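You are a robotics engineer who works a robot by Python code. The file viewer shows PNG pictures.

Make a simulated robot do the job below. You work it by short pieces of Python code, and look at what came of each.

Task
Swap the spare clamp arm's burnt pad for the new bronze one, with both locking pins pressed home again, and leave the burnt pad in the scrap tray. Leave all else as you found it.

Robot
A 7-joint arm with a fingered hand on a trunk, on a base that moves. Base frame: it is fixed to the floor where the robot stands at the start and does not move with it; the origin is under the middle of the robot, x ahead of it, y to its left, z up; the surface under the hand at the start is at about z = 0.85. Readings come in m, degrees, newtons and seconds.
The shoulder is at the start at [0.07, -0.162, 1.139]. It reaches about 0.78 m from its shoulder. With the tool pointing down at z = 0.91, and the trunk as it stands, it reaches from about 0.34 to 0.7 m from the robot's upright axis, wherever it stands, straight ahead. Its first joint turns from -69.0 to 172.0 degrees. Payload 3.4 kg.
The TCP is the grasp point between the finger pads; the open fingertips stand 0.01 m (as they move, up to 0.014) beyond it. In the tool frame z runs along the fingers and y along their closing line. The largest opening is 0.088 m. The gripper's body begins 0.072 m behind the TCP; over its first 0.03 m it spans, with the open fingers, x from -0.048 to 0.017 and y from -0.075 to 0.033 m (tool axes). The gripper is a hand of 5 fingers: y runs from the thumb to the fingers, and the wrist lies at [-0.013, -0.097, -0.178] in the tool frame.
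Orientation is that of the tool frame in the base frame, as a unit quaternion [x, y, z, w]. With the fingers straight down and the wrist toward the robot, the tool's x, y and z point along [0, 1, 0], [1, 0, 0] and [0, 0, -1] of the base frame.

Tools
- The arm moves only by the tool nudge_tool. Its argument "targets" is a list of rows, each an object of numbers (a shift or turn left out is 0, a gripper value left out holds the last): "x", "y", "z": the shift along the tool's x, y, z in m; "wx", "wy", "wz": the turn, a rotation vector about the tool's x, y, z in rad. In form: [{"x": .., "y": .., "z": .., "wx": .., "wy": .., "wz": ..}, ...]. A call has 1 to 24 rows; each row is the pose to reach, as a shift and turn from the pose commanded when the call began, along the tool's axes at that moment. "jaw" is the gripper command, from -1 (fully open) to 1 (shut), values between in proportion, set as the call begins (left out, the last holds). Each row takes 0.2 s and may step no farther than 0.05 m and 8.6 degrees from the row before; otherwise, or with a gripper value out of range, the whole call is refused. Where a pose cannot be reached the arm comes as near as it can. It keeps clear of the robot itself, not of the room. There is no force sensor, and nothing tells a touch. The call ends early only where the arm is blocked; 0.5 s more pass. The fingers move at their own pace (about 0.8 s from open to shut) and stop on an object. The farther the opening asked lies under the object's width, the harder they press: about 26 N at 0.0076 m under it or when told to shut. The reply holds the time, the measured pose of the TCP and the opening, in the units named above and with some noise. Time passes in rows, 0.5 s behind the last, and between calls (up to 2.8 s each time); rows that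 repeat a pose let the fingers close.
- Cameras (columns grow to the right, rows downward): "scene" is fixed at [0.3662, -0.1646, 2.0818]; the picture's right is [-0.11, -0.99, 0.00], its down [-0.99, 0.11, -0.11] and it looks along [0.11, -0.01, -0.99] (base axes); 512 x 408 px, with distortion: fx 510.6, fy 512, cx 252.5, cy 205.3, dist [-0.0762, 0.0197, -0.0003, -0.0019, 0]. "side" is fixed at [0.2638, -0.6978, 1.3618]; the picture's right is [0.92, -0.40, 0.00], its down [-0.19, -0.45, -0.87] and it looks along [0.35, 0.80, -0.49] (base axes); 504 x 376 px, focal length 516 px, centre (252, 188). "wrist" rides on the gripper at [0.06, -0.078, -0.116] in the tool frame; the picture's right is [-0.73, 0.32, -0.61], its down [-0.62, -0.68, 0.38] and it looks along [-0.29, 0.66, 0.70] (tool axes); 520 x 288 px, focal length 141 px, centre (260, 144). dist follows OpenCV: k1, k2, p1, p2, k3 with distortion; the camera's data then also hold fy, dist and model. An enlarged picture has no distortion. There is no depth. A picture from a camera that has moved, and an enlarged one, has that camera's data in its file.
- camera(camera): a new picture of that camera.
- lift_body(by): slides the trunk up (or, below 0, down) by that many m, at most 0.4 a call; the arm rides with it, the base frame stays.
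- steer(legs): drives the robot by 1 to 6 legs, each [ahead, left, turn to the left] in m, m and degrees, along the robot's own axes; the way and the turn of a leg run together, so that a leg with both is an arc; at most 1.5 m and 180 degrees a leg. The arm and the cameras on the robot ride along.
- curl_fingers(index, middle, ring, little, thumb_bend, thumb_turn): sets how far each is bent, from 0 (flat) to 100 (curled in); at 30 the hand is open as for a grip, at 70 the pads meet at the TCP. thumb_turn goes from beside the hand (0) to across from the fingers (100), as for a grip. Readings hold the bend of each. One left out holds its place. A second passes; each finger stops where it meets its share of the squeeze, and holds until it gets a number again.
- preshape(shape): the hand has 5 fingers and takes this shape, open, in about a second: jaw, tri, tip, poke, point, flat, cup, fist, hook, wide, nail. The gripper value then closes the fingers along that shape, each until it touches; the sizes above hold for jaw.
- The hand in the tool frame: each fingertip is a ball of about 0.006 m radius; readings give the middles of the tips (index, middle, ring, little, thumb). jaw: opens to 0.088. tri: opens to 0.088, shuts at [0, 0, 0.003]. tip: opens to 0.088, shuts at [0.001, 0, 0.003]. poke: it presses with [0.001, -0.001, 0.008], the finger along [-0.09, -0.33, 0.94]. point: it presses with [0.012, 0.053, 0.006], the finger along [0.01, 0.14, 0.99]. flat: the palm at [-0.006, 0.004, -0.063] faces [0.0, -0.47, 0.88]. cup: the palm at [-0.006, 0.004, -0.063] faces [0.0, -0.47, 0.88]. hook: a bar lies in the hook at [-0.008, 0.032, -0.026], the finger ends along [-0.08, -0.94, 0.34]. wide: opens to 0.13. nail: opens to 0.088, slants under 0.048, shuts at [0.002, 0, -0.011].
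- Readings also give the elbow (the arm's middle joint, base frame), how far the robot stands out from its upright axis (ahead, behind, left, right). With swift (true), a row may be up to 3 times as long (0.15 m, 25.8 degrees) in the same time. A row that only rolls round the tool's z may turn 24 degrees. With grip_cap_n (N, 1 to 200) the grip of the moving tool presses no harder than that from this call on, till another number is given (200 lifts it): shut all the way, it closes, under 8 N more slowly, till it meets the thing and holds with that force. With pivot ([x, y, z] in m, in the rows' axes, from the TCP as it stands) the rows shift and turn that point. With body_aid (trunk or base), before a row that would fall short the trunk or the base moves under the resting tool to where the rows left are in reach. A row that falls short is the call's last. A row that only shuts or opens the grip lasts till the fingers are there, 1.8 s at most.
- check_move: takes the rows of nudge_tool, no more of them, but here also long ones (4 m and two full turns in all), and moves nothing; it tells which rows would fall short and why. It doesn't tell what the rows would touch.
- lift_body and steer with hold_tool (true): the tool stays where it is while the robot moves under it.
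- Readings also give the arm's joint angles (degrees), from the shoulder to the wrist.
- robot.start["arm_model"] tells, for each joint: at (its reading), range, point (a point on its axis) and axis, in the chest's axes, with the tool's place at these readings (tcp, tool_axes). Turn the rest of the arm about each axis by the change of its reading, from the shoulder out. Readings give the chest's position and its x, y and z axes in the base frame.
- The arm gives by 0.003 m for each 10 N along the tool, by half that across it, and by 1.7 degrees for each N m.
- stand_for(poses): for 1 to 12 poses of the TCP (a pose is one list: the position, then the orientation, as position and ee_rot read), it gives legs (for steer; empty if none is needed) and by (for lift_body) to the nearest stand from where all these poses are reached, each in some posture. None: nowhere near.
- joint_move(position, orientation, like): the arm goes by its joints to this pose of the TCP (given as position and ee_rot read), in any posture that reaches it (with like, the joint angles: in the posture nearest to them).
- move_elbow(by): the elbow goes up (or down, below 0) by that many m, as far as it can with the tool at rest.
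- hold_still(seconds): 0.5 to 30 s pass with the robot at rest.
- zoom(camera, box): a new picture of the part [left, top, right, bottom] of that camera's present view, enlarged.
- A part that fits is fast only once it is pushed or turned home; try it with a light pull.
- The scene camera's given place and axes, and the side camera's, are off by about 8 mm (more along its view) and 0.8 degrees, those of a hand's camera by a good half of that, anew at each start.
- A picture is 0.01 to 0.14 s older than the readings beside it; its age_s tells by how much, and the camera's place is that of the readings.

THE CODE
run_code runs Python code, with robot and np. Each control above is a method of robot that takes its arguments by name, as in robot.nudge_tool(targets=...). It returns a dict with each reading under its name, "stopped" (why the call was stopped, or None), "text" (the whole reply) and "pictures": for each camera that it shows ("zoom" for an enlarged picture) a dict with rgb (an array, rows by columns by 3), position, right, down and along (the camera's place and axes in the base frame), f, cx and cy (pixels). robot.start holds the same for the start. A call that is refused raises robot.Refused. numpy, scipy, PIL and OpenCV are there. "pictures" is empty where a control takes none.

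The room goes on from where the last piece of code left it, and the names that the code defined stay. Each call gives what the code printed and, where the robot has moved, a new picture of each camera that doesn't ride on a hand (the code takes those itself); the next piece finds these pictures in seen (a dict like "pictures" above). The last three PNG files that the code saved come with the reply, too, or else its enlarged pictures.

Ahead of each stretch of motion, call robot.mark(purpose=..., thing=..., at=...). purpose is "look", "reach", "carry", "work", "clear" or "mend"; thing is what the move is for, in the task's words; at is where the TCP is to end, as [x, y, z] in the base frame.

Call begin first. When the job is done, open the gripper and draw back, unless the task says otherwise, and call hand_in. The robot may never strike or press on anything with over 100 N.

Request:
begin()

```text
The code runs in /workdir/runs/start0.
t: 0.0
position: [0.4535, 0.0531, 1.0781]
ee_rot: [0.708, 0.706, 0.001, -0.001]
opening: 0.0875
shape: jaw
bend: [30.0, 30.0, 30.0, 30.0, 30.0, 97.0]
fingertips: [[0.0052, 0.0491, 0.0018], [-0.0099, 0.0503, 0.0032], [-0.023, 0.0491, -0.0001], [-0.0361, 0.0482, -0.0167], [0.0001, -0.0508, 0.0007]]
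joint angles: [122.1, 15.6, -100.5, 111.6, 81.2, -80.8, 97.3]
elbow: [0.3321, -0.2174, 1.2964]
trunk travel left (down, up): [-0.625, 0.315]
robot x, y, heading: [0.0014, -0.0015, -0.1]
stands out: [0.517, 0.261, 0.261, 0.275]
chest position: [0.0015, -0.0013, 1.1385]
chest axes: [[1.0, 0.0, -0.0008], [0.0, 1.0, 0.0009], [0.0008, -0.0009, 1.0]]
at 0 s; pictures: scene, side
```

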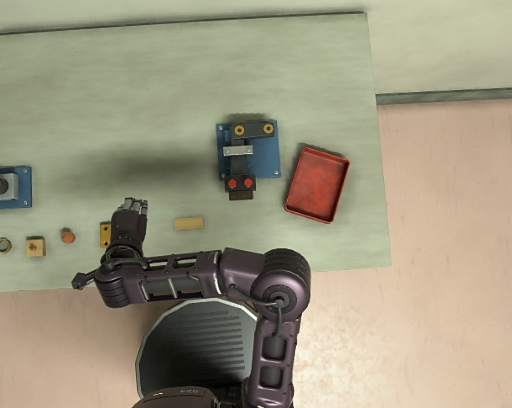

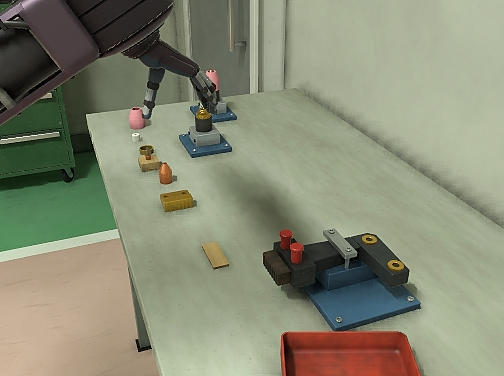

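```python
from PIL import Image
def save(p,name):
    Image.fromarray(p['rgb']).save(name)
print(robot.start.keys())
print(robot.start['arm_model'])
z1=robot.zoom(camera='scene',box=[200,105,300,215])['pictures']['zoom']; save(z1,'a.png')
z2=robot.zoom(camera='side',box=[250,210,430,340])['pictures']['zoom']; save(z2,'b.png')
z3=robot.zoom(camera='side',box=[120,130,260,280])['pictures']['zoom']; save(z3,'c.png')
for z in (z1,z2,z3): print({k:(v if k!='rgb' else v.shape) for k,v in z.items()})
```

```text
dict_keys(['stopped', 'text', 't', 'position', 'ee_rot', 'opening', 'shape', 'bend', 'fingertips', 'joint angles', 'elbow', 'trunk travel left (down, up)', 'robot x, y, heading', 'stands out', 'chest position', 'chest axes', 'pictures', 'arm_model'])
{'at': [122.12, 15.55, -100.53, 111.56, 81.19, -80.79, 97.3], 'range': [[-66.0, 170.0], [-23.0, 147.0], [-147.0, 147.0], [2.0, 144.0], [-164.0, 164.0], [-81.0, 81.0], [-172.0, 172.0]], 'point': [[0.0691, -0.0941, 0.0001], [0.0691, -0.1606, 0.0002], [0.1447, -0.1854, 0.0478], [0.3302, -0.2163, 0.1583], [0.355, -0.1317, 0.1548], [0.3547, 0.0422, 0.1188], [0.3878, 0.0421, 0.0749]], 'axis': [[0.0, -1.0, 0.0009], [0.5324, -0.0008, -0.8465], [0.8155, -0.2676, 0.5132], [-0.482, 0.1768, 0.8582], [-0.0017, 0.9792, -0.2027], [0.792, 0.1251, 0.5976], [0.6024, -0.0006, -0.7982]], 'slides': [False, False, False, False, False, False, False], 'tcp': [0.4517, 0.0547, -0.0589], 'tool_axes': [[0.0019, 1.0, 0.0007], [1.0, -0.0019, 0.0007], [0.0007, 0.0007, -1.0]]}
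{'position': array([ 0.3662, -0.1646,  2.0818]), 'right': array([-0.1059, -0.9944,  0.    ]), 'down': array([-0.9887,  0.1053, -0.1063]), 'along': array([ 0.1057, -0.0113, -0.9943]), 'f': 1900.2, 'cx': 265.0, 'cy': 373.5, 'age_s': 0.094, 'rgb': (410, 512, 3)}
{'position': array([ 0.2638, -0.6978,  1.3618]), 'right': array([ 0.9182, -0.396 ,  0.    ]), 'down': array([-0.1922, -0.4456, -0.8744]), 'along': array([ 0.3463,  0.8029, -0.4853]), 'f': 1446.3, 'cx': 5.6, 'cy': -55.6, 'age_s': 0.101, 'rgb': (376, 504, 3)}
{'position': array([ 0.2638, -0.6978,  1.3618]), 'right': array([ 0.9182, -0.396 ,  0.    ]), 'down': array([-0.1922, -0.4456, -0.8744]), 'along': array([ 0.3463,  0.8029, -0.4853]), 'f': 1294.8, 'cx': 407.4, 'cy': 145.4, 'age_s': 0.101, 'rgb': (376, 504, 3)}
at 0 s; pictures: a.png, b.png, c.png
```

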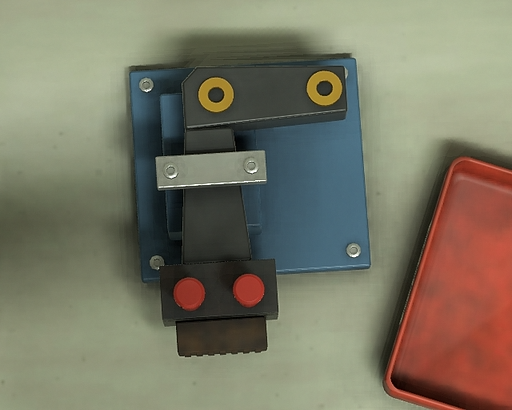

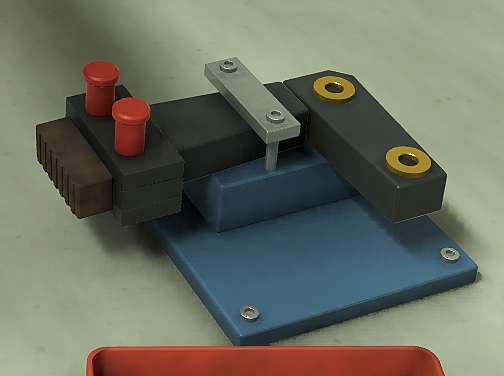

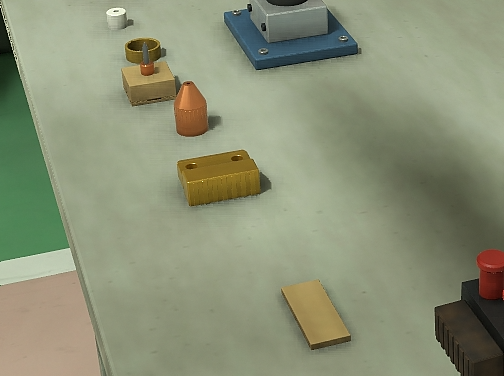

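```python
def zoom(cam,box,name=None,scale=2):
    z=robot.zoom(camera=cam,box=box)['pictures']['zoom']
    if name:
        im=Image.fromarray(z['rgb']); im=im.resize((im.width*scale,im.height*scale),Image.LANCZOS); im.save(name)
    print(name,{k:(v if k!='rgb' else v.shape) for k,v in z.items() if k in('f','cx','cy','rgb')})
    return z
zs1=zoom('scene',[205,155,275,211],'a.png')
zs2=zoom('side',[255,220,335,295],'b.png')
zs3=zoom('side',[140,165,215,225],'c.png')
```

```text
a.png {'f': 3731.4, 'cx': 346.9, 'cy': 367.2, 'rgb': (410, 512, 3)}
b.png {'f': 2589.5, 'cx': 36.4, 'cy': -160.4, 'rgb': (376, 504, 3)}
c.png {'f': 3236.9, 'cx': 718.9, 'cy': 144.1, 'rgb': (376, 504, 3)}
at 0 s; pictures: a.png, b.png, c.png
```

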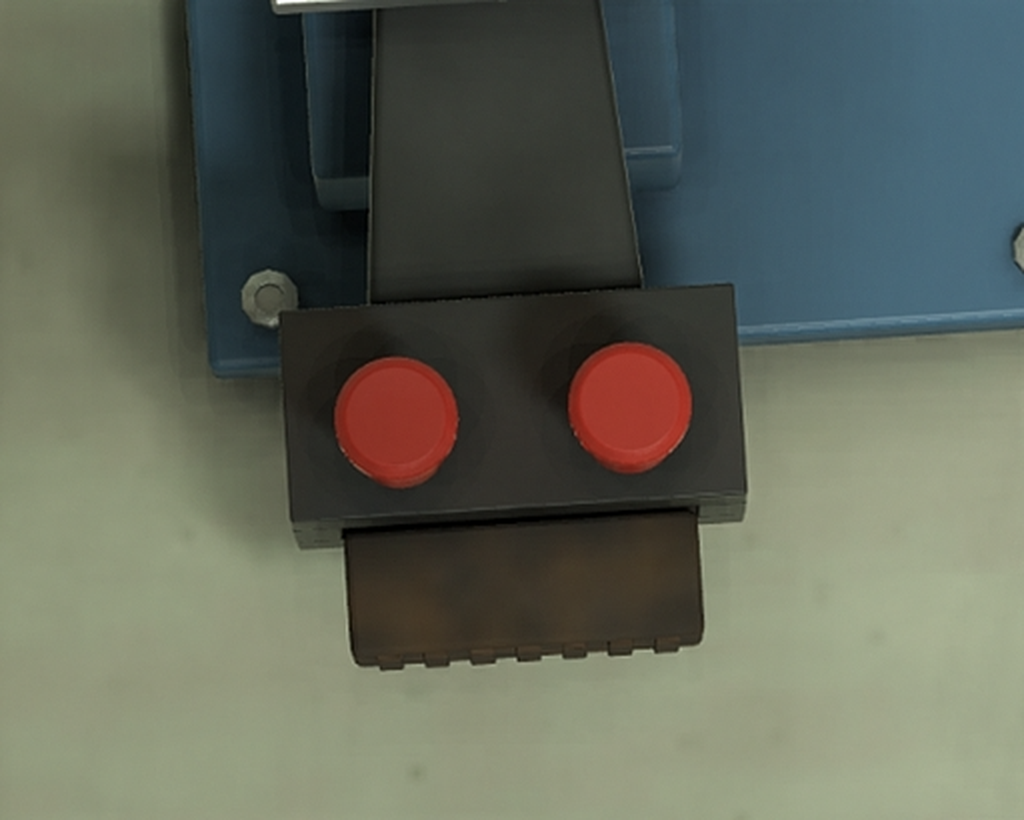

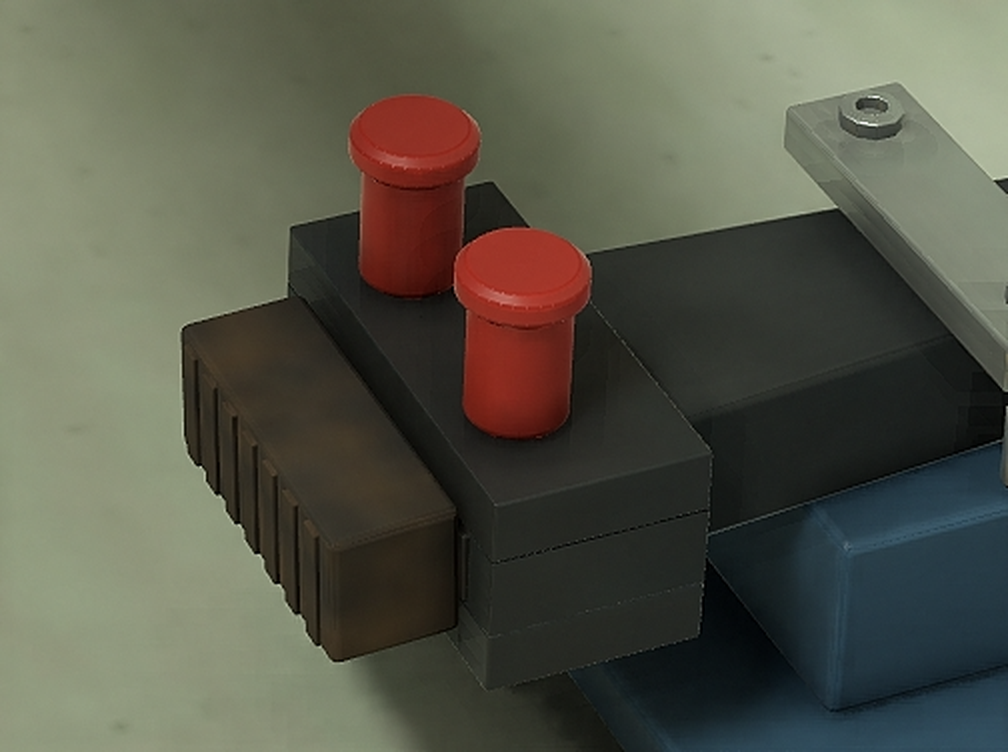

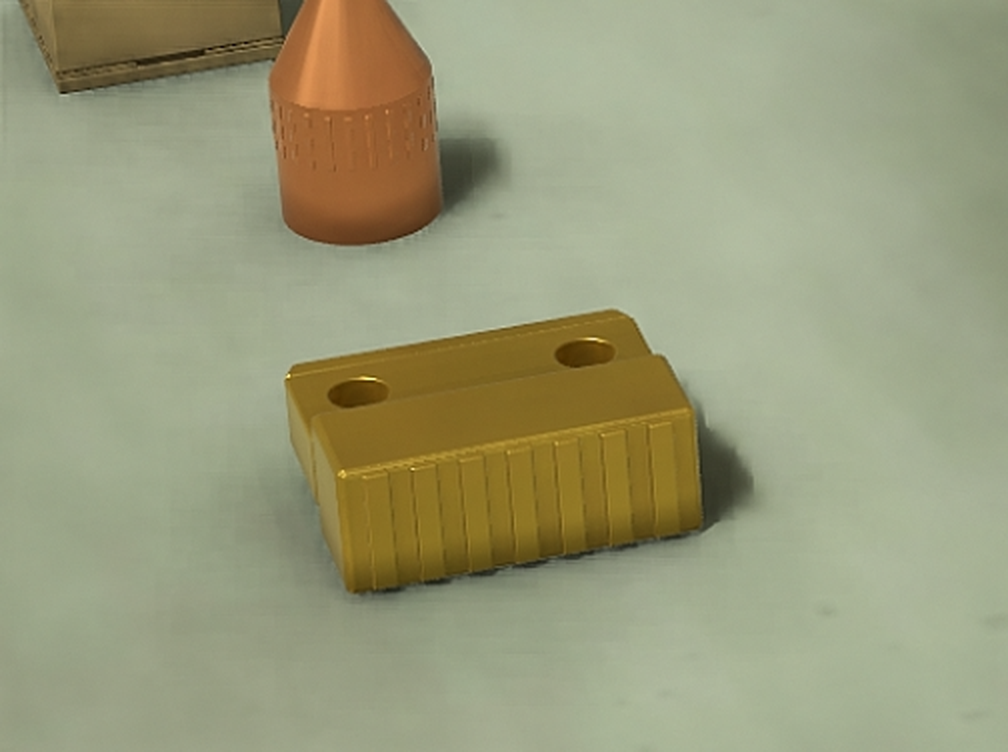

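```python
zs4=zoom('scene',[70,205,140,261],'a.png')
zs5=zoom('scene',[0,150,220,300],'b.png')
w=robot.camera(camera='wrist')['pictures']['wrist']
Image.fromarray(w['rgb']).resize((1040,576),Image.LANCZOS).save('c.png')
print({k:(v if k!='rgb' else v.shape) for k,v in w.items()})
```

```text
a.png {'f': 3669.6, 'cx': 1322.3, 'cy': 4.1, 'rgb': (410, 512, 3)}
b.png {'f': 1164.5, 'cx': 586.1, 'cy': 158.9, 'rgb': (410, 512, 3)}
{'position': array([0.3758, 0.1136, 1.197 ]), 'right': array([ 0.3236, -0.7281,  0.6044]), 'down': array([-0.6827, -0.6219, -0.3837]), 'along': array([ 0.6551, -0.2885, -0.6982]), 'f': 141.1, 'cx': 260.0, 'cy': 144.0, 'age_s': 0.042, 'rgb': (288, 520, 3)}
at 0 s; pictures: a.png, b.png, c.png
```

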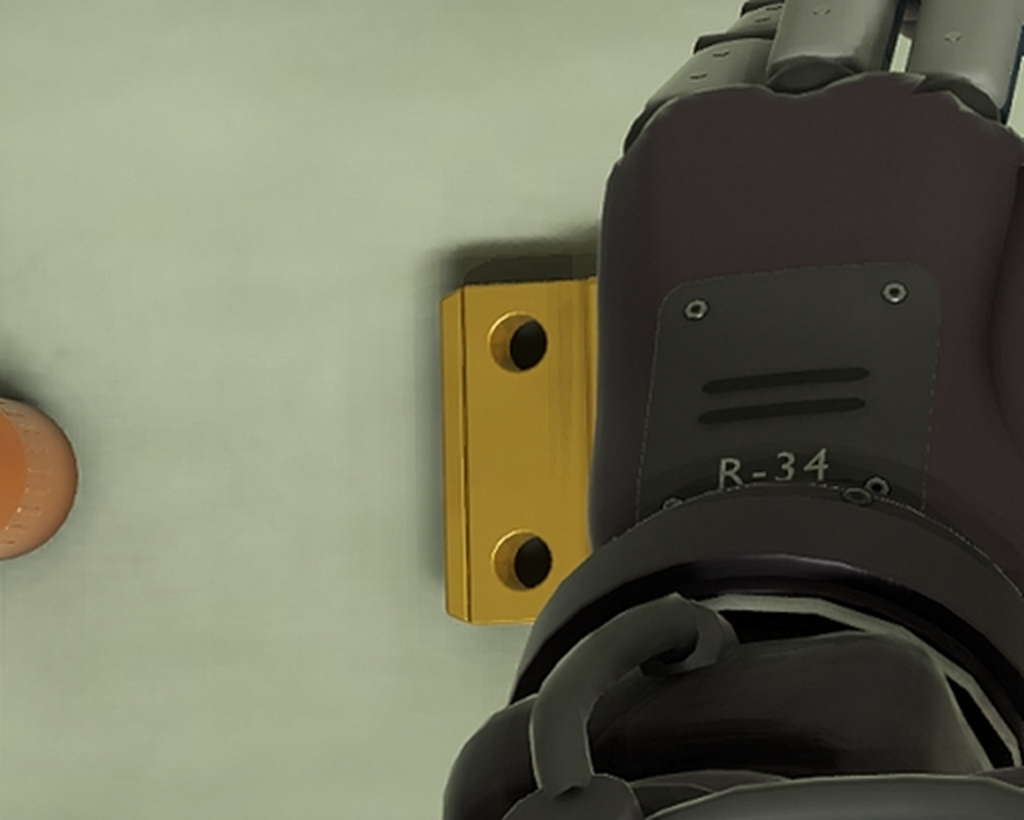

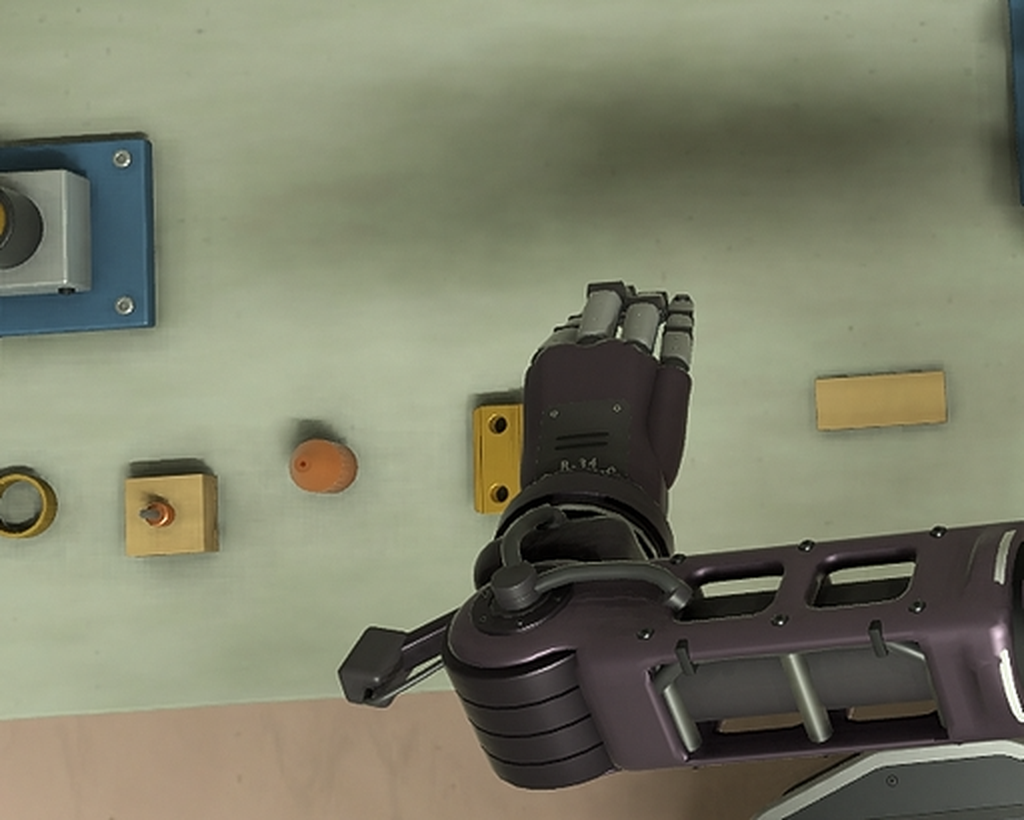

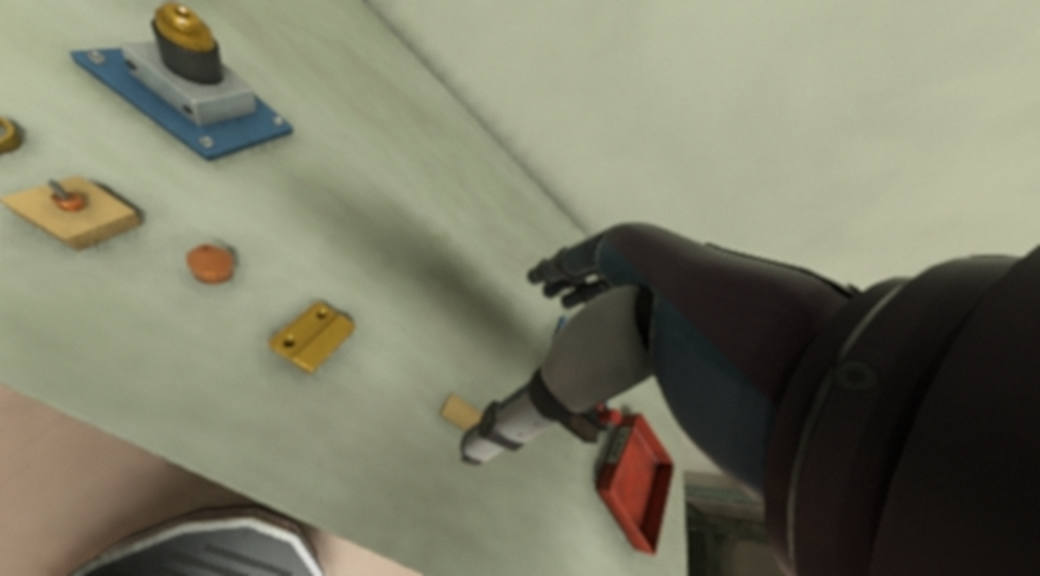

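```python
def ray(p,u,v,s=1):
    # pixel in picture saved with scale s
    u=(u+0.5)/s-0.5; v=(v+0.5)/s-0.5
    d=np.array(p['along'])+np.array(p['right'])*(u-p['cx'])/p['f']+np.array(p['down'])*(v-p['cy'])/p['f']
    return np.array(p['position']),d/np.linalg.norm(d)
def onz(p,u,v,z,s=2):
    o,d=ray(p,u,v,s); return o+d*(z-o[2])/d[2]
def tri(*rays):
    A=np.zeros((3,3));b=np.zeros(3)
    for o,d in rays:
        M=np.eye(3)-np.outer(d,d);A+=M;b+=M@o
    x=np.linalg.solve(A,b)
    return x,[float(np.linalg.norm((np.eye(3)-np.outer(d,d))@(x-o))) for o,d in rays]
def proj(p,X,s=1):
    r=np.array(X)-np.array(p['position']); z=r@p['along']
    return np.array([ (p['cx']+p['f']*(r@p['right'])/z+0.5)*s-0.5, (p['cy']+p['f']*(r@p['down'])/z+0.5)*s-0.5])
np.set_printoptions(precision=4,suppress=True)
pairs={'pinL top':((396,419),(415,127)),'pinR top':((630,402),(523,261)),
'head near-left top':((292,521),(290,228)),'head near-right top':((747,492),(495,505)),'head far-right top':((733,284),(711,450)),'head far-left':((280,312),(493,182)),
'pad near-right top':((703,640),(335,547)),'pad near-left top':((355,660),(183,328)),'pad far right':((697,511),(456,513))}
for k,(a,b) in pairs.items():
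    print(k,tri(ray(zs1,*a,2),ray(zs2,*b,2)))
print('holes',tri(ray(zs4,517,342,2),ray(zs3,585,352,2)),tri(ray(zs4,522,560,2),ray(zs3,358,391,2)))
za=zoom('scene',[220,110,285,162],'a.png')
zb=zoom('side',[345,225,425,315],'b.png')
zc=zoom('side',[180,225,250,285],'c.png')
```

```text
pinL top (array([ 0.5492, -0.1401,  0.9395]), [0.008406370024435951, 0.008406370024435925])
pinR top (array([ 0.5478, -0.1765,  0.94  ]), [0.008330033093889924, 0.008330033093889962])
head near-left top (array([ 0.5389, -0.1212,  0.9125]), [0.00829919447508189, 0.008299194475082015])
head near-right top (array([ 0.5357, -0.1935,  0.9134]), [0.008400872618645113, 0.008400872618645168])
head far-right top (array([ 0.5689, -0.1951,  0.9139]), [0.008409531446086183, 0.008409531446086112])
head far-left (array([ 0.5722, -0.1229,  0.9128]), [0.00826360045286159, 0.008263600452861631])
pad near-right top (array([ 0.5148, -0.1844,  0.9058]), [0.009289364254915517, 0.009289364254915453])
pad near-left top (array([ 0.5173, -0.1288,  0.9053]), [0.008903439465666648, 0.008903439465666609])
pad far right (array([ 0.5343, -0.1853,  0.9065]), [0.008224215332424277, 0.008224215332424524])
holes (array([0.4863, 0.1801, 0.8531]), [0.007780556666714529, 0.007780556666714528]) (array([0.4499, 0.1822, 0.8532]), [0.007767002447077943, 0.007767002447077832])
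a.png {'f': 4011.0, 'cx': 255.3, 'cy': 748.8, 'rgb': (410, 512, 3)}
b.png {'f': 2157.9, 'cx': -303.6, 'cy': -154.6, 'rgb': (376, 504, 3)}
c.png {'f': 3236.9, 'cx': 483.9, 'cy': -231.9, 'rgb': (376, 504, 3)}
at 0 s; pictures: a.png, b.png, c.png
```

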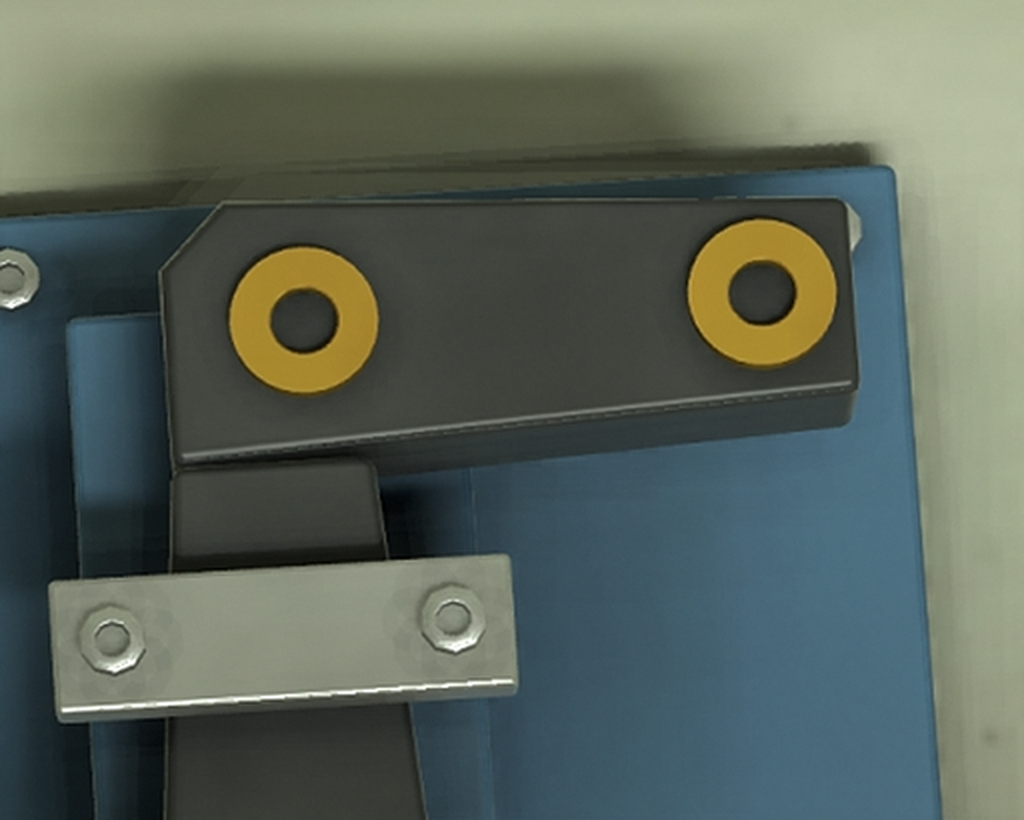

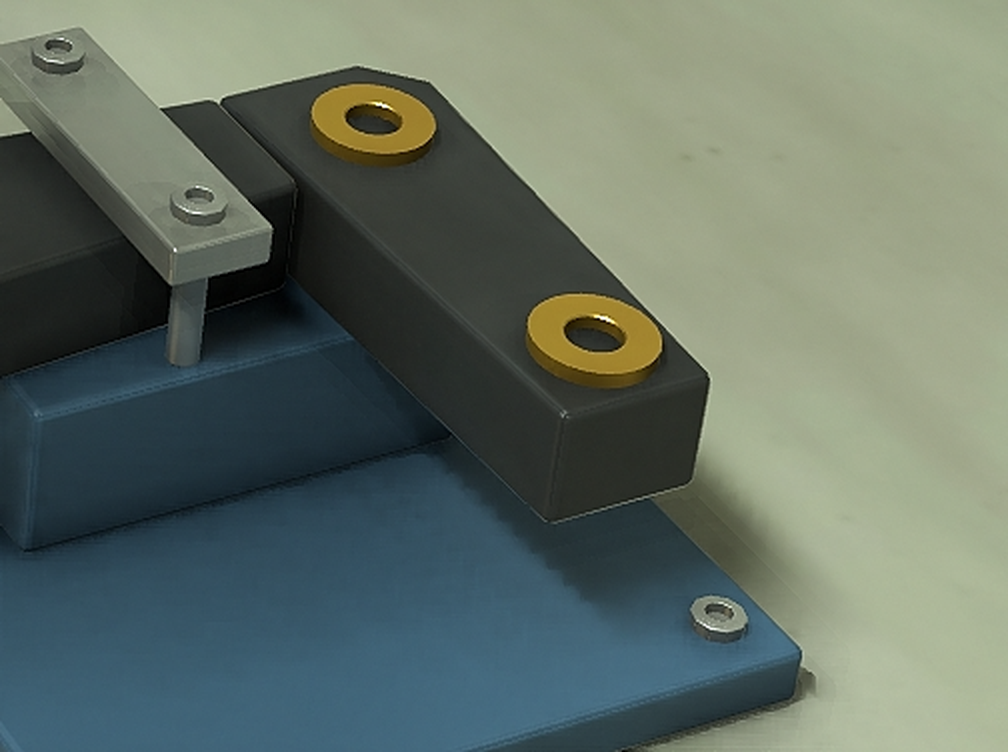

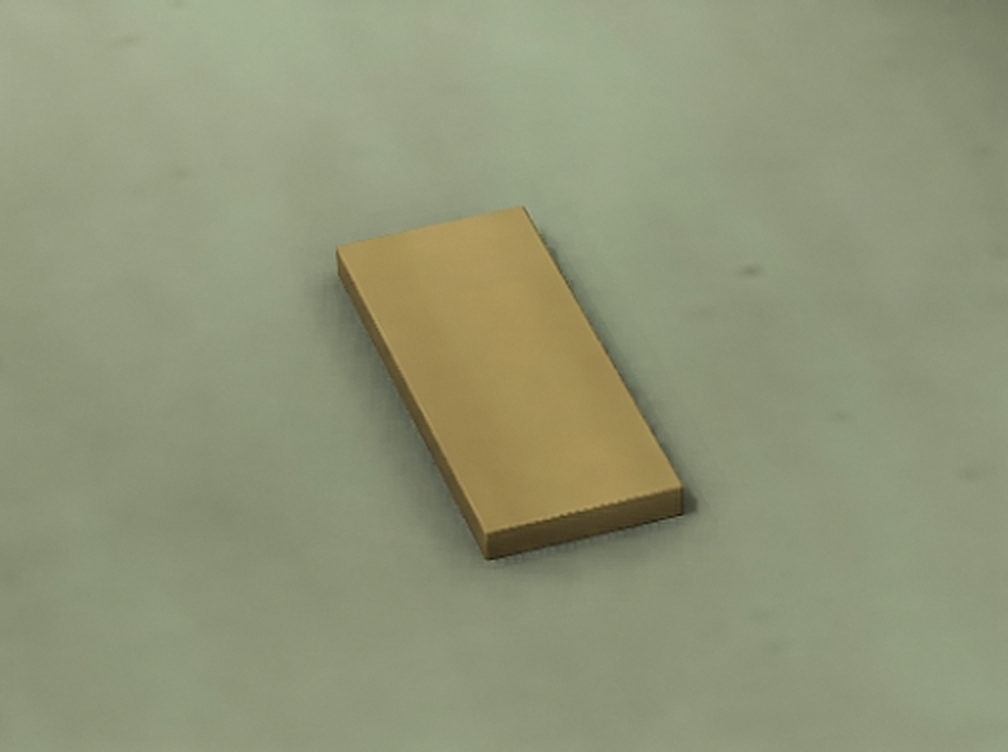

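```python
from scipy.spatial.transform import Rotation as Rot
from PIL import ImageDraw
st=robot.start
def T_of(r):
    return np.array(r['position'],float),Rot.from_quat(r['ee_rot']).as_matrix()
def tips_of(r):
    p,R=T_of(r); return np.array([p+R@np.array(t) for t in r['fingertips']])
def overlay(z,pts,name,s=2,rad=None):
    im=Image.fromarray(z['rgb']); im=im.resize((im.width*s,im.height*s),Image.LANCZOS); d=ImageDraw.Draw(im)
    for i,X in enumerate(pts):
        u,v=proj(z,X,s); dep=(np.array(X)-z['position'])@z['along']
        r=(rad*z['f']*s/dep) if rad else 3
        d.ellipse([u-r,v-r,u+r,v+r],outline=(0,255,255)); d.text((u+r,v-r),str(i),fill=(255,255,0))
    im.save(name)
zh=zoom('side',[130,50,235,128]); overlay(zh,tips_of(st),'a.png',2,0.006)
zw=zoom('wrist',[200,100,360,250]); overlay(zw,tips_of(st),'b.png',2,0.006)
zh2=zoom('scene',[95,185,165,241]); overlay(zh2,tips_of(st),'c.png',2,0.006)
print([proj(zh,X,2) for X in tips_of(st)])
print([proj(zw,X,2) for X in tips_of(st)])
```

```text
None {'f': 2479.3, 'cx': 585.6, 'cy': 663.2, 'rgb': (376, 504, 3)}
None {'f': 270.9, 'cx': 221.6, 'cy': 84.5, 'rgb': (288, 520, 3)}
None {'f': 3691.4, 'cx': 1145.0, 'cy': 148.7, 'rgb': (410, 512, 3)}
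[array([692.2338, 529.8352]), array([728.4963, 566.2155]), array([746.5748, 574.2372]), array([763.7584, 502.821 ]), array([104.1308, 618.6339])]
[array([468.6908, 152.3742]), array([497.9008, 179.1056]), array([529.3721, 201.1337]), array([590.789 , 209.9232]), array([353.5917, 466.6528])]
at 0 s; pictures: a.png, b.png, c.png
```

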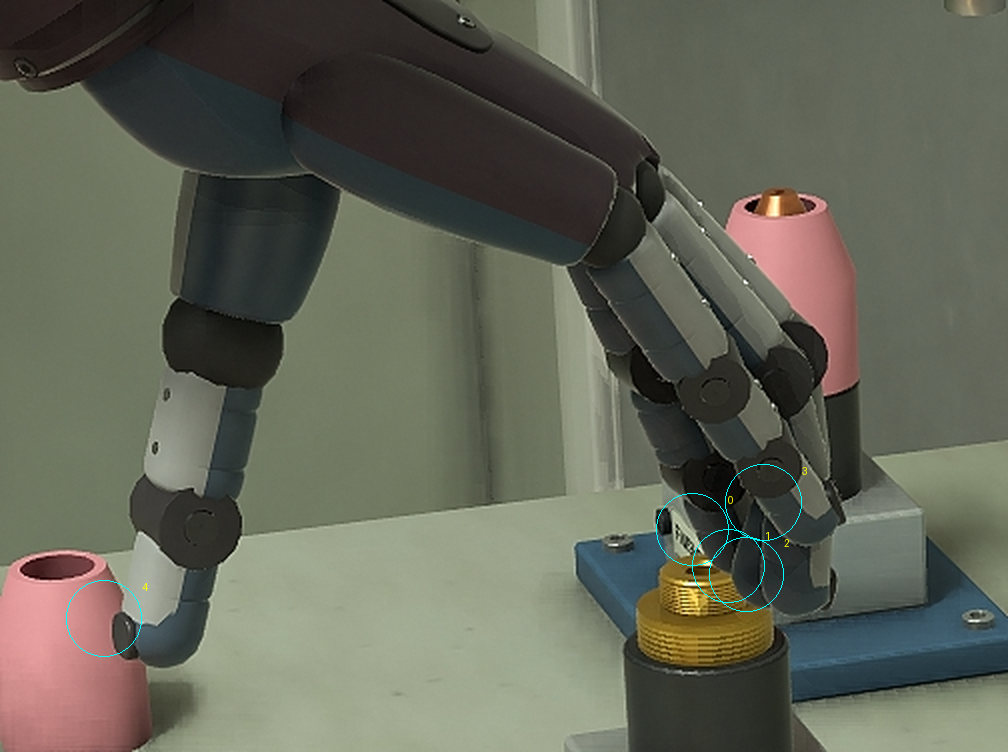

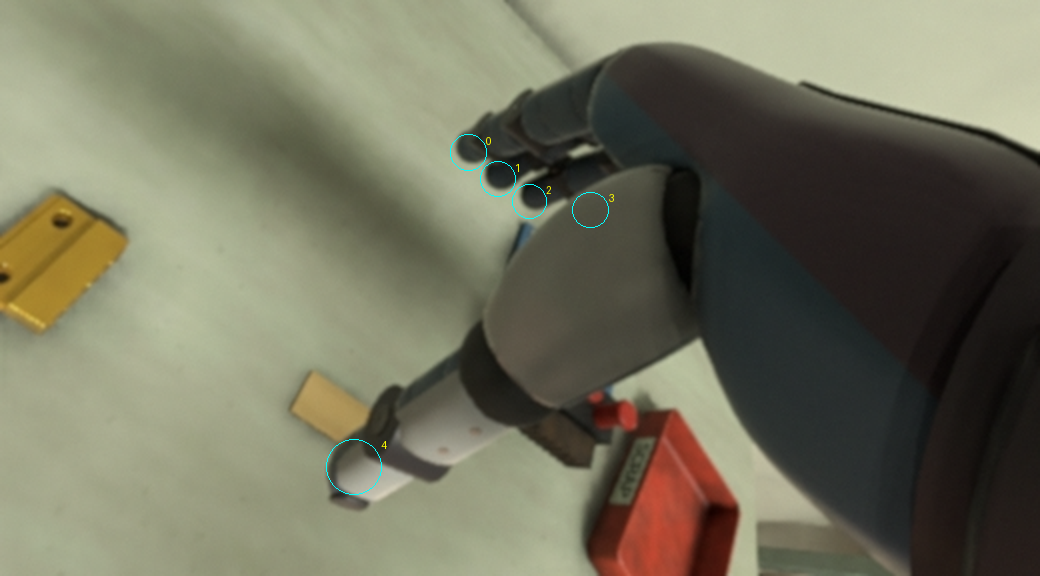

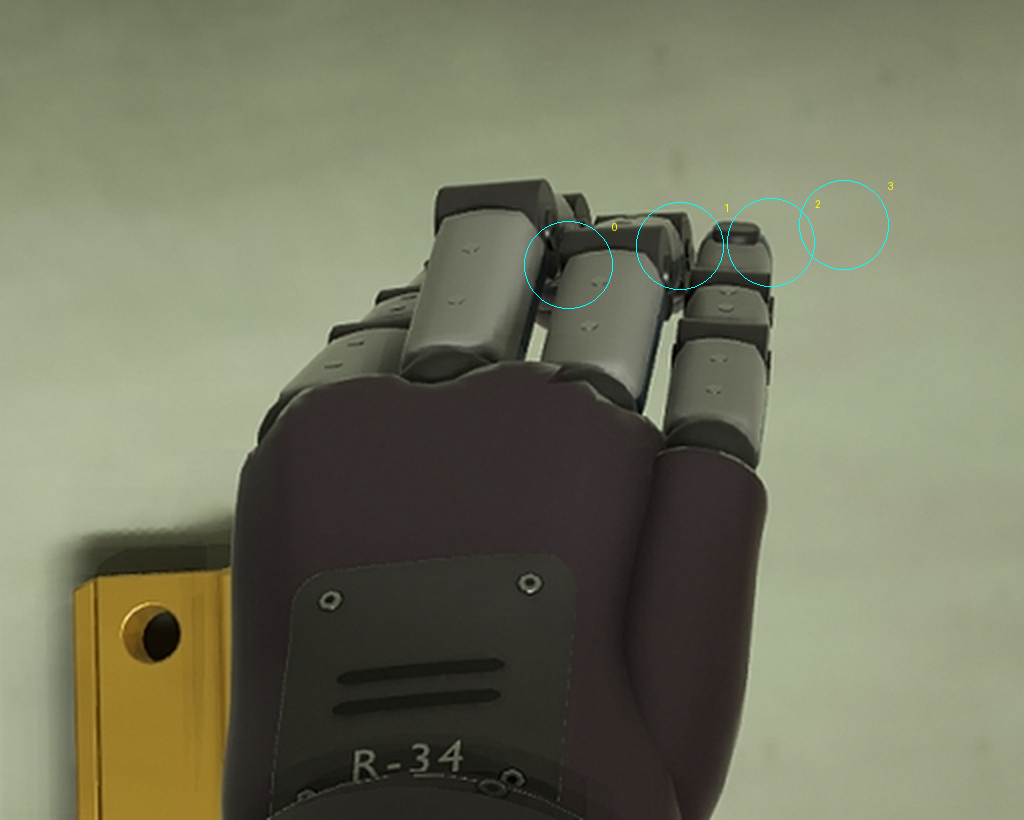

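```python
zw1=zoom('wrist',[110,135,197,195],'a.png')
zw2=zoom('wrist',[215,185,330,245],'b.png')
zw3=zoom('wrist',[20,5,160,90],'c.png')
```

```text
a.png {'f': 677.2, 'cx': 771.2, 'cy': 43.2, 'rgb': (288, 520, 3)}
b.png {'f': 638.0, 'cx': 203.5, 'cy': -177.0, 'rgb': (288, 520, 3)}
c.png {'f': 478.1, 'cx': 836.0, 'cy': 471.0, 'rgb': (288, 520, 3)}
at 0 s; pictures: a.png, b.png, c.png
```

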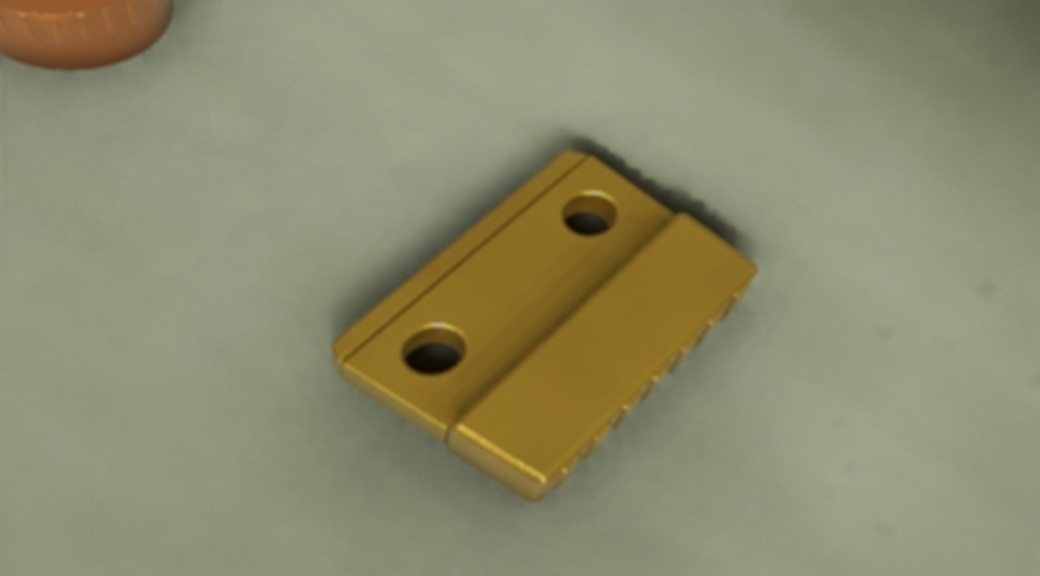

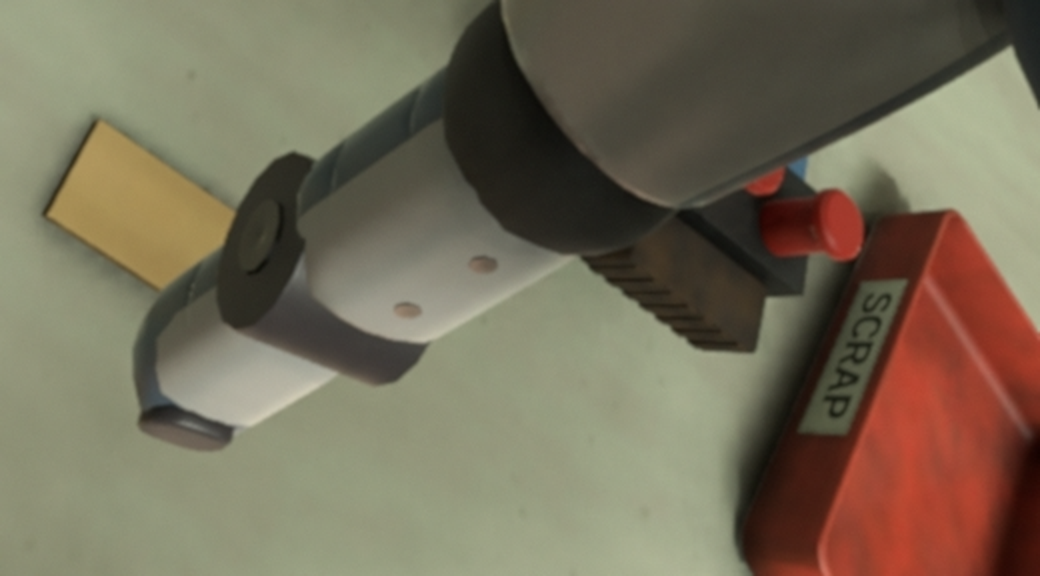

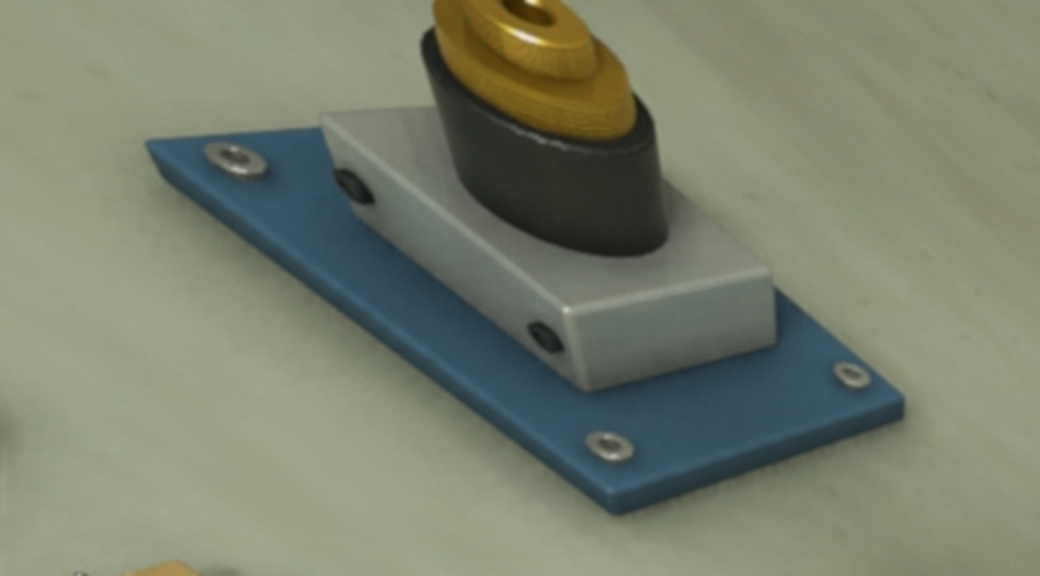

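```python
zq1=zoom('scene',[0,155,70,215],'a.png')
zq2=zoom('side',[170,105,250,165],'b.png')
zq3=zoom('scene',[155,195,225,251],'c.png')
```

```text
a.png {'f': 3439.8, 'cx': 1739.4, 'cy': 343.1, 'rgb': (410, 512, 3)}
b.png {'f': 3236.9, 'cx': 515.2, 'cy': 520.1, 'rgb': (376, 504, 3)}
c.png {'f': 3726.9, 'cx': 712.9, 'cy': 75.3, 'rgb': (410, 512, 3)}
at 0 s; pictures: a.png, b.png, c.png
```

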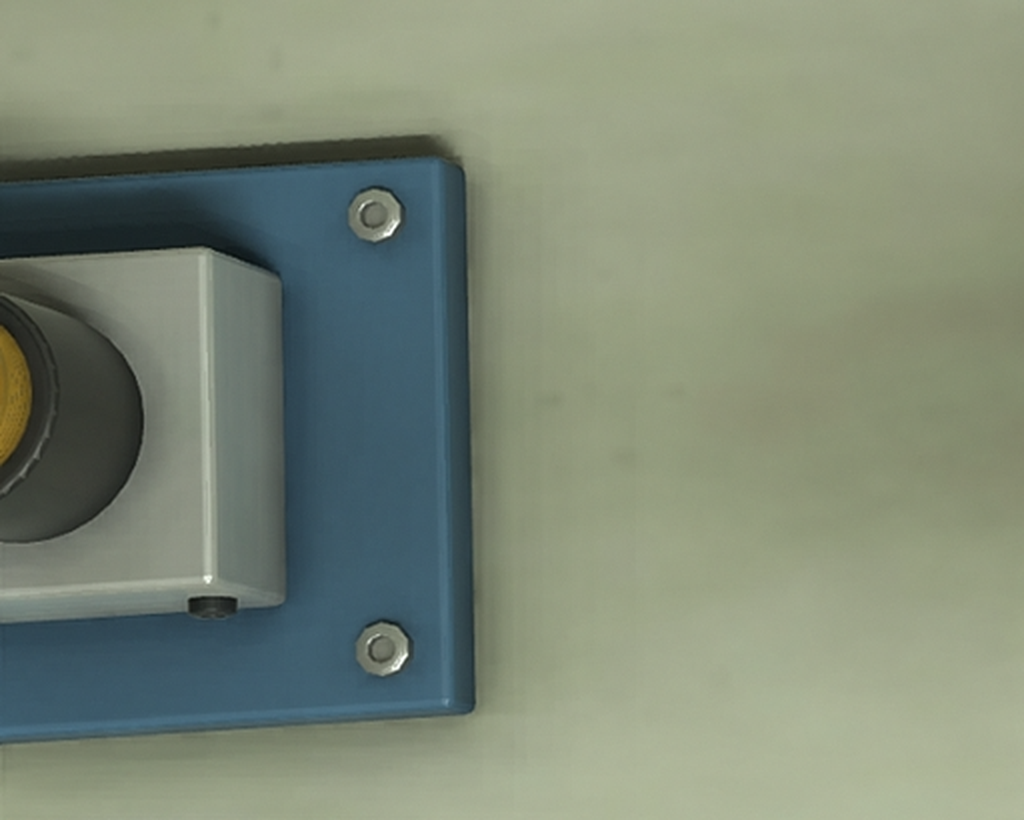

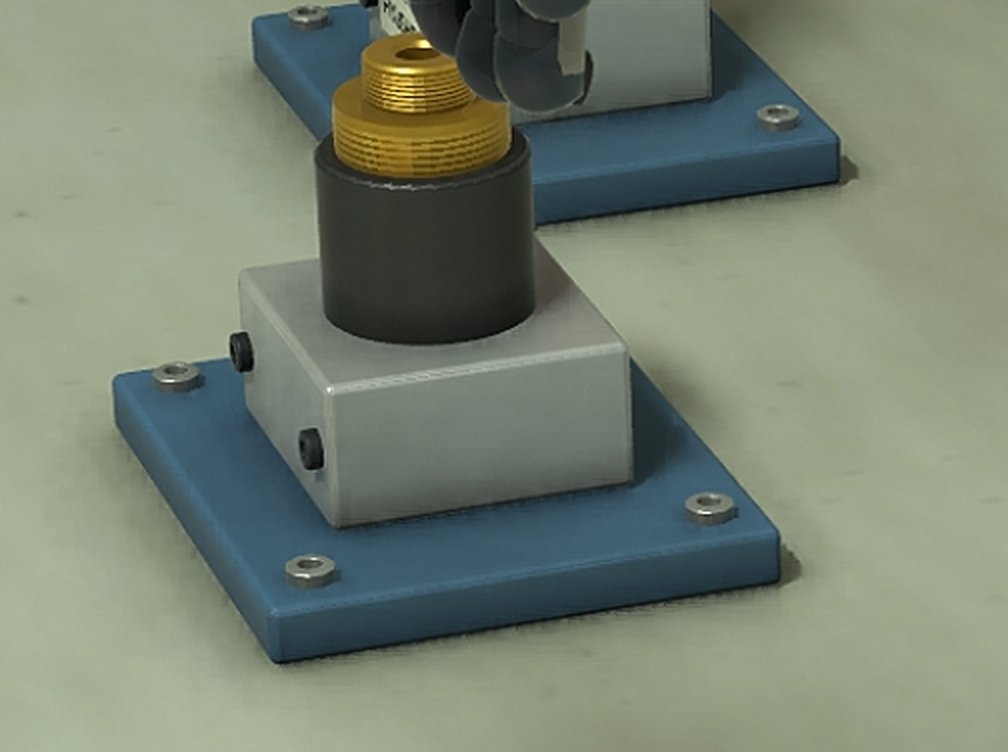

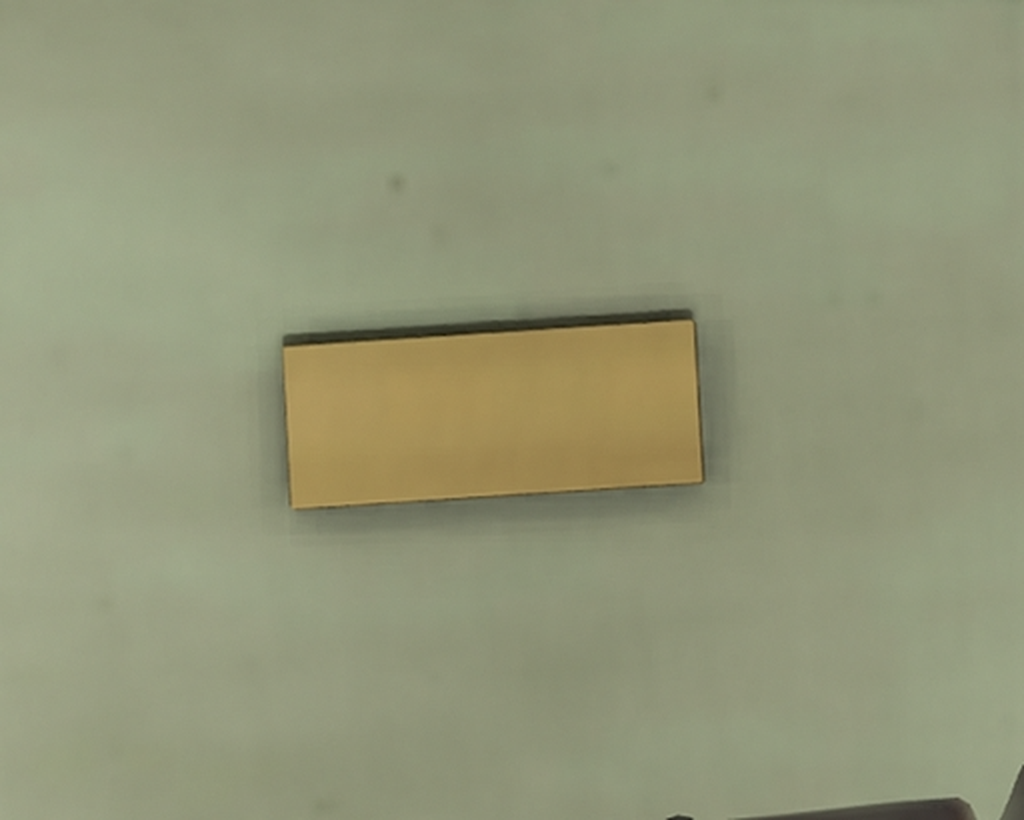

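```python
zt1=zoom('scene',[265,135,375,230],'a.png')
zt2=zoom('side',[270,270,440,376],'b.png')
zt3=zoom('wrist',[255,120,300,160],'c.png')
```

```text
a.png {'f': 2194.0, 'cx': -35.9, 'cy': 303.1, 'rgb': (410, 512, 3)}
b.png {'f': 1531.3, 'cx': -53.4, 'cy': -181.4, 'rgb': (376, 504, 3)}
c.png {'f': 1015.9, 'cx': 134.0, 'cy': 172.8, 'rgb': (288, 520, 3)}
at 0 s; pictures: a.png, b.png, c.png
```

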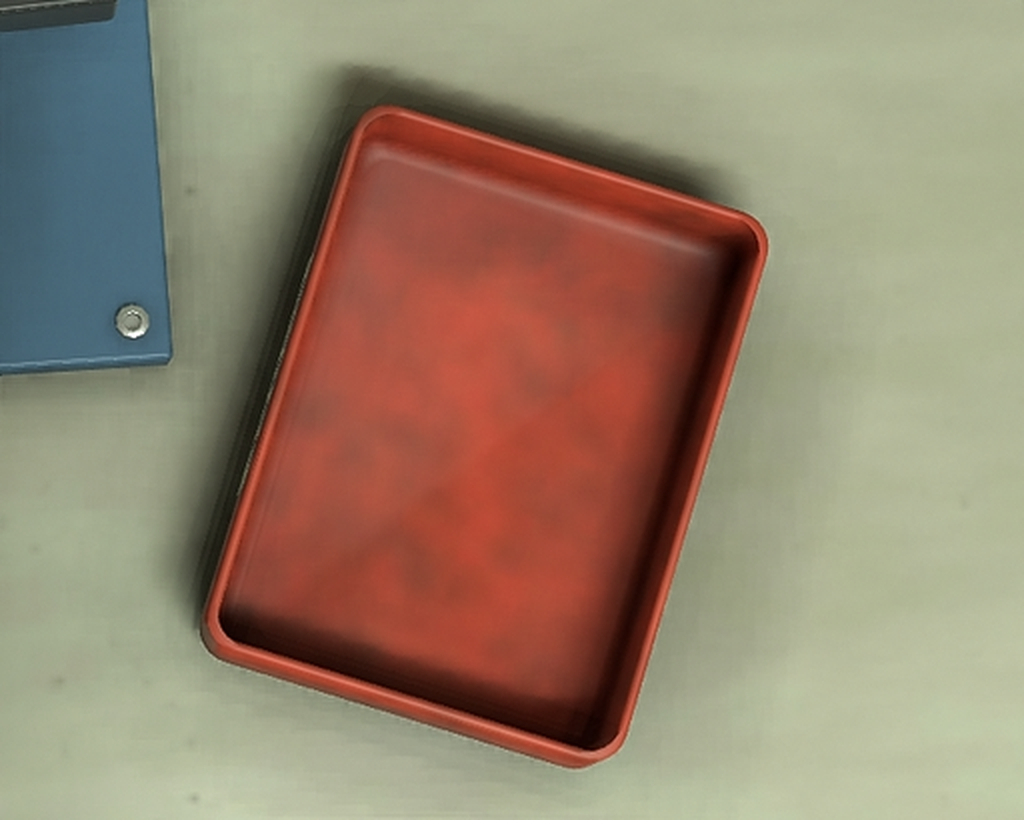

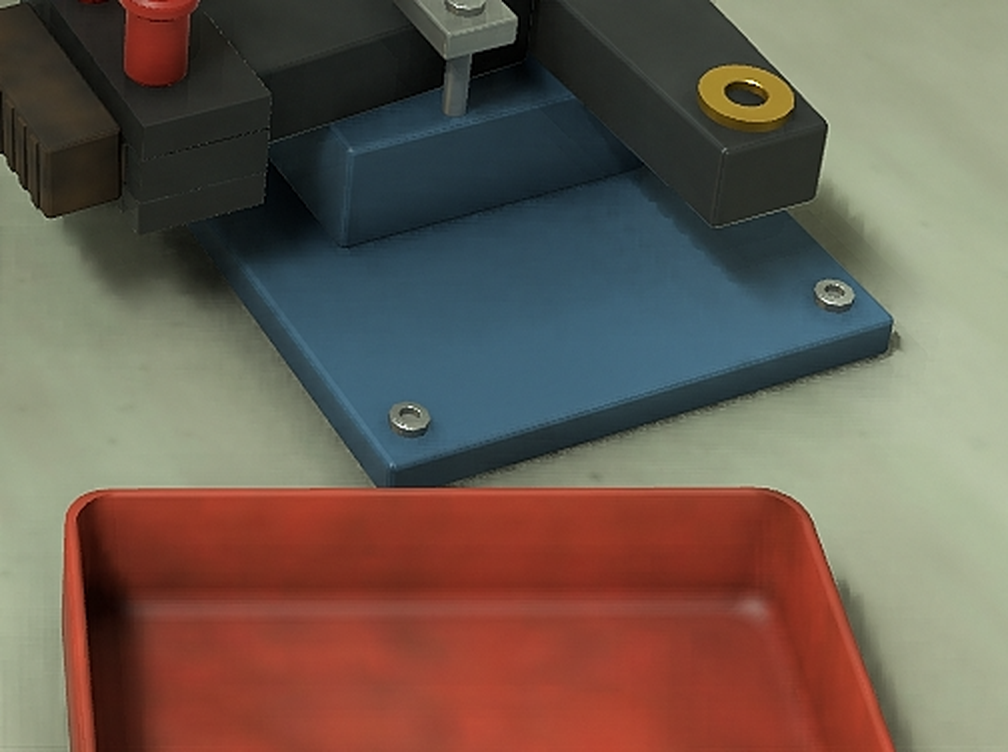

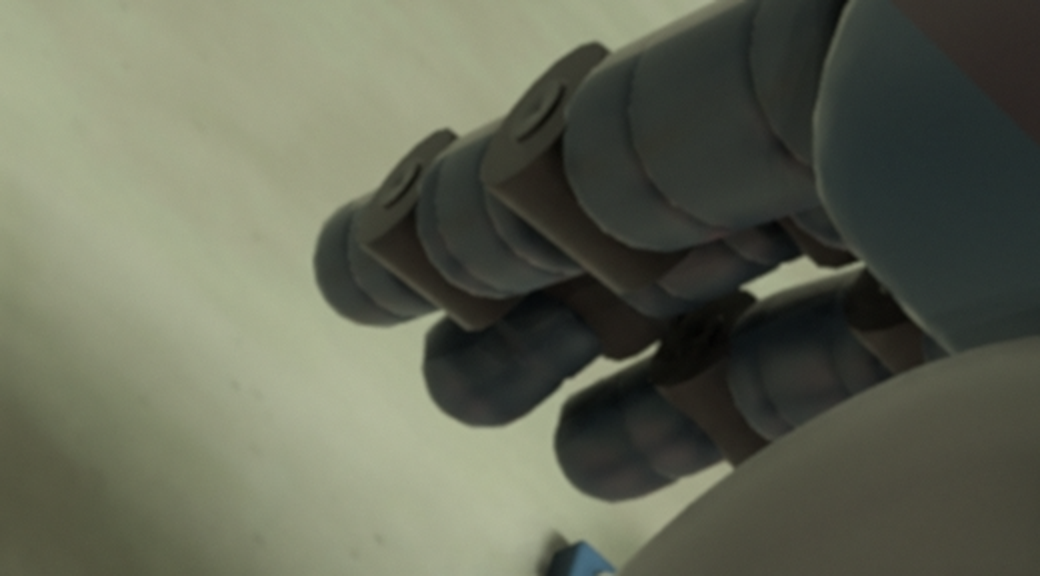

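```python
rs=[robot.camera(camera='wrist') for i in range(5)]
print(rs[0].keys()); print(rs[0]['text'])
for r in rs: print(r.get('position'), r.get('ee_rot'), r['pictures']['wrist']['position'], r['pictures']['wrist']['along'])
for z in (zw,zw1,zw2,zw3,zt3): print(z['position'],z['along'])
```

```text
dict_keys(['stopped', 'text', 'taken', 'pictures'])
taken
None None [0.3758 0.1136 1.197 ] [ 0.6551 -0.2885 -0.6982]
None None [0.3758 0.1136 1.197 ] [ 0.6551 -0.2885 -0.6982]
None None [0.3758 0.1136 1.197 ] [ 0.6551 -0.2885 -0.6982]
None None [0.3758 0.1136 1.197 ] [ 0.6551 -0.2885 -0.6982]
None None [0.3758 0.1136 1.197 ] [ 0.6551 -0.2885 -0.6982]
[0.3758 0.1136 1.197 ] [ 0.6551 -0.2885 -0.6982]
[0.3758 0.1136 1.197 ] [ 0.6551 -0.2885 -0.6982]
[0.3758 0.1136 1.197 ] [ 0.6551 -0.2885 -0.6982]
[0.3758 0.1136 1.197 ] [ 0.6551 -0.2885 -0.6982]
[0.3758 0.1136 1.197 ] [ 0.6551 -0.2885 -0.6982]
at 0 s; pictures: none, as the robot has not moved
```

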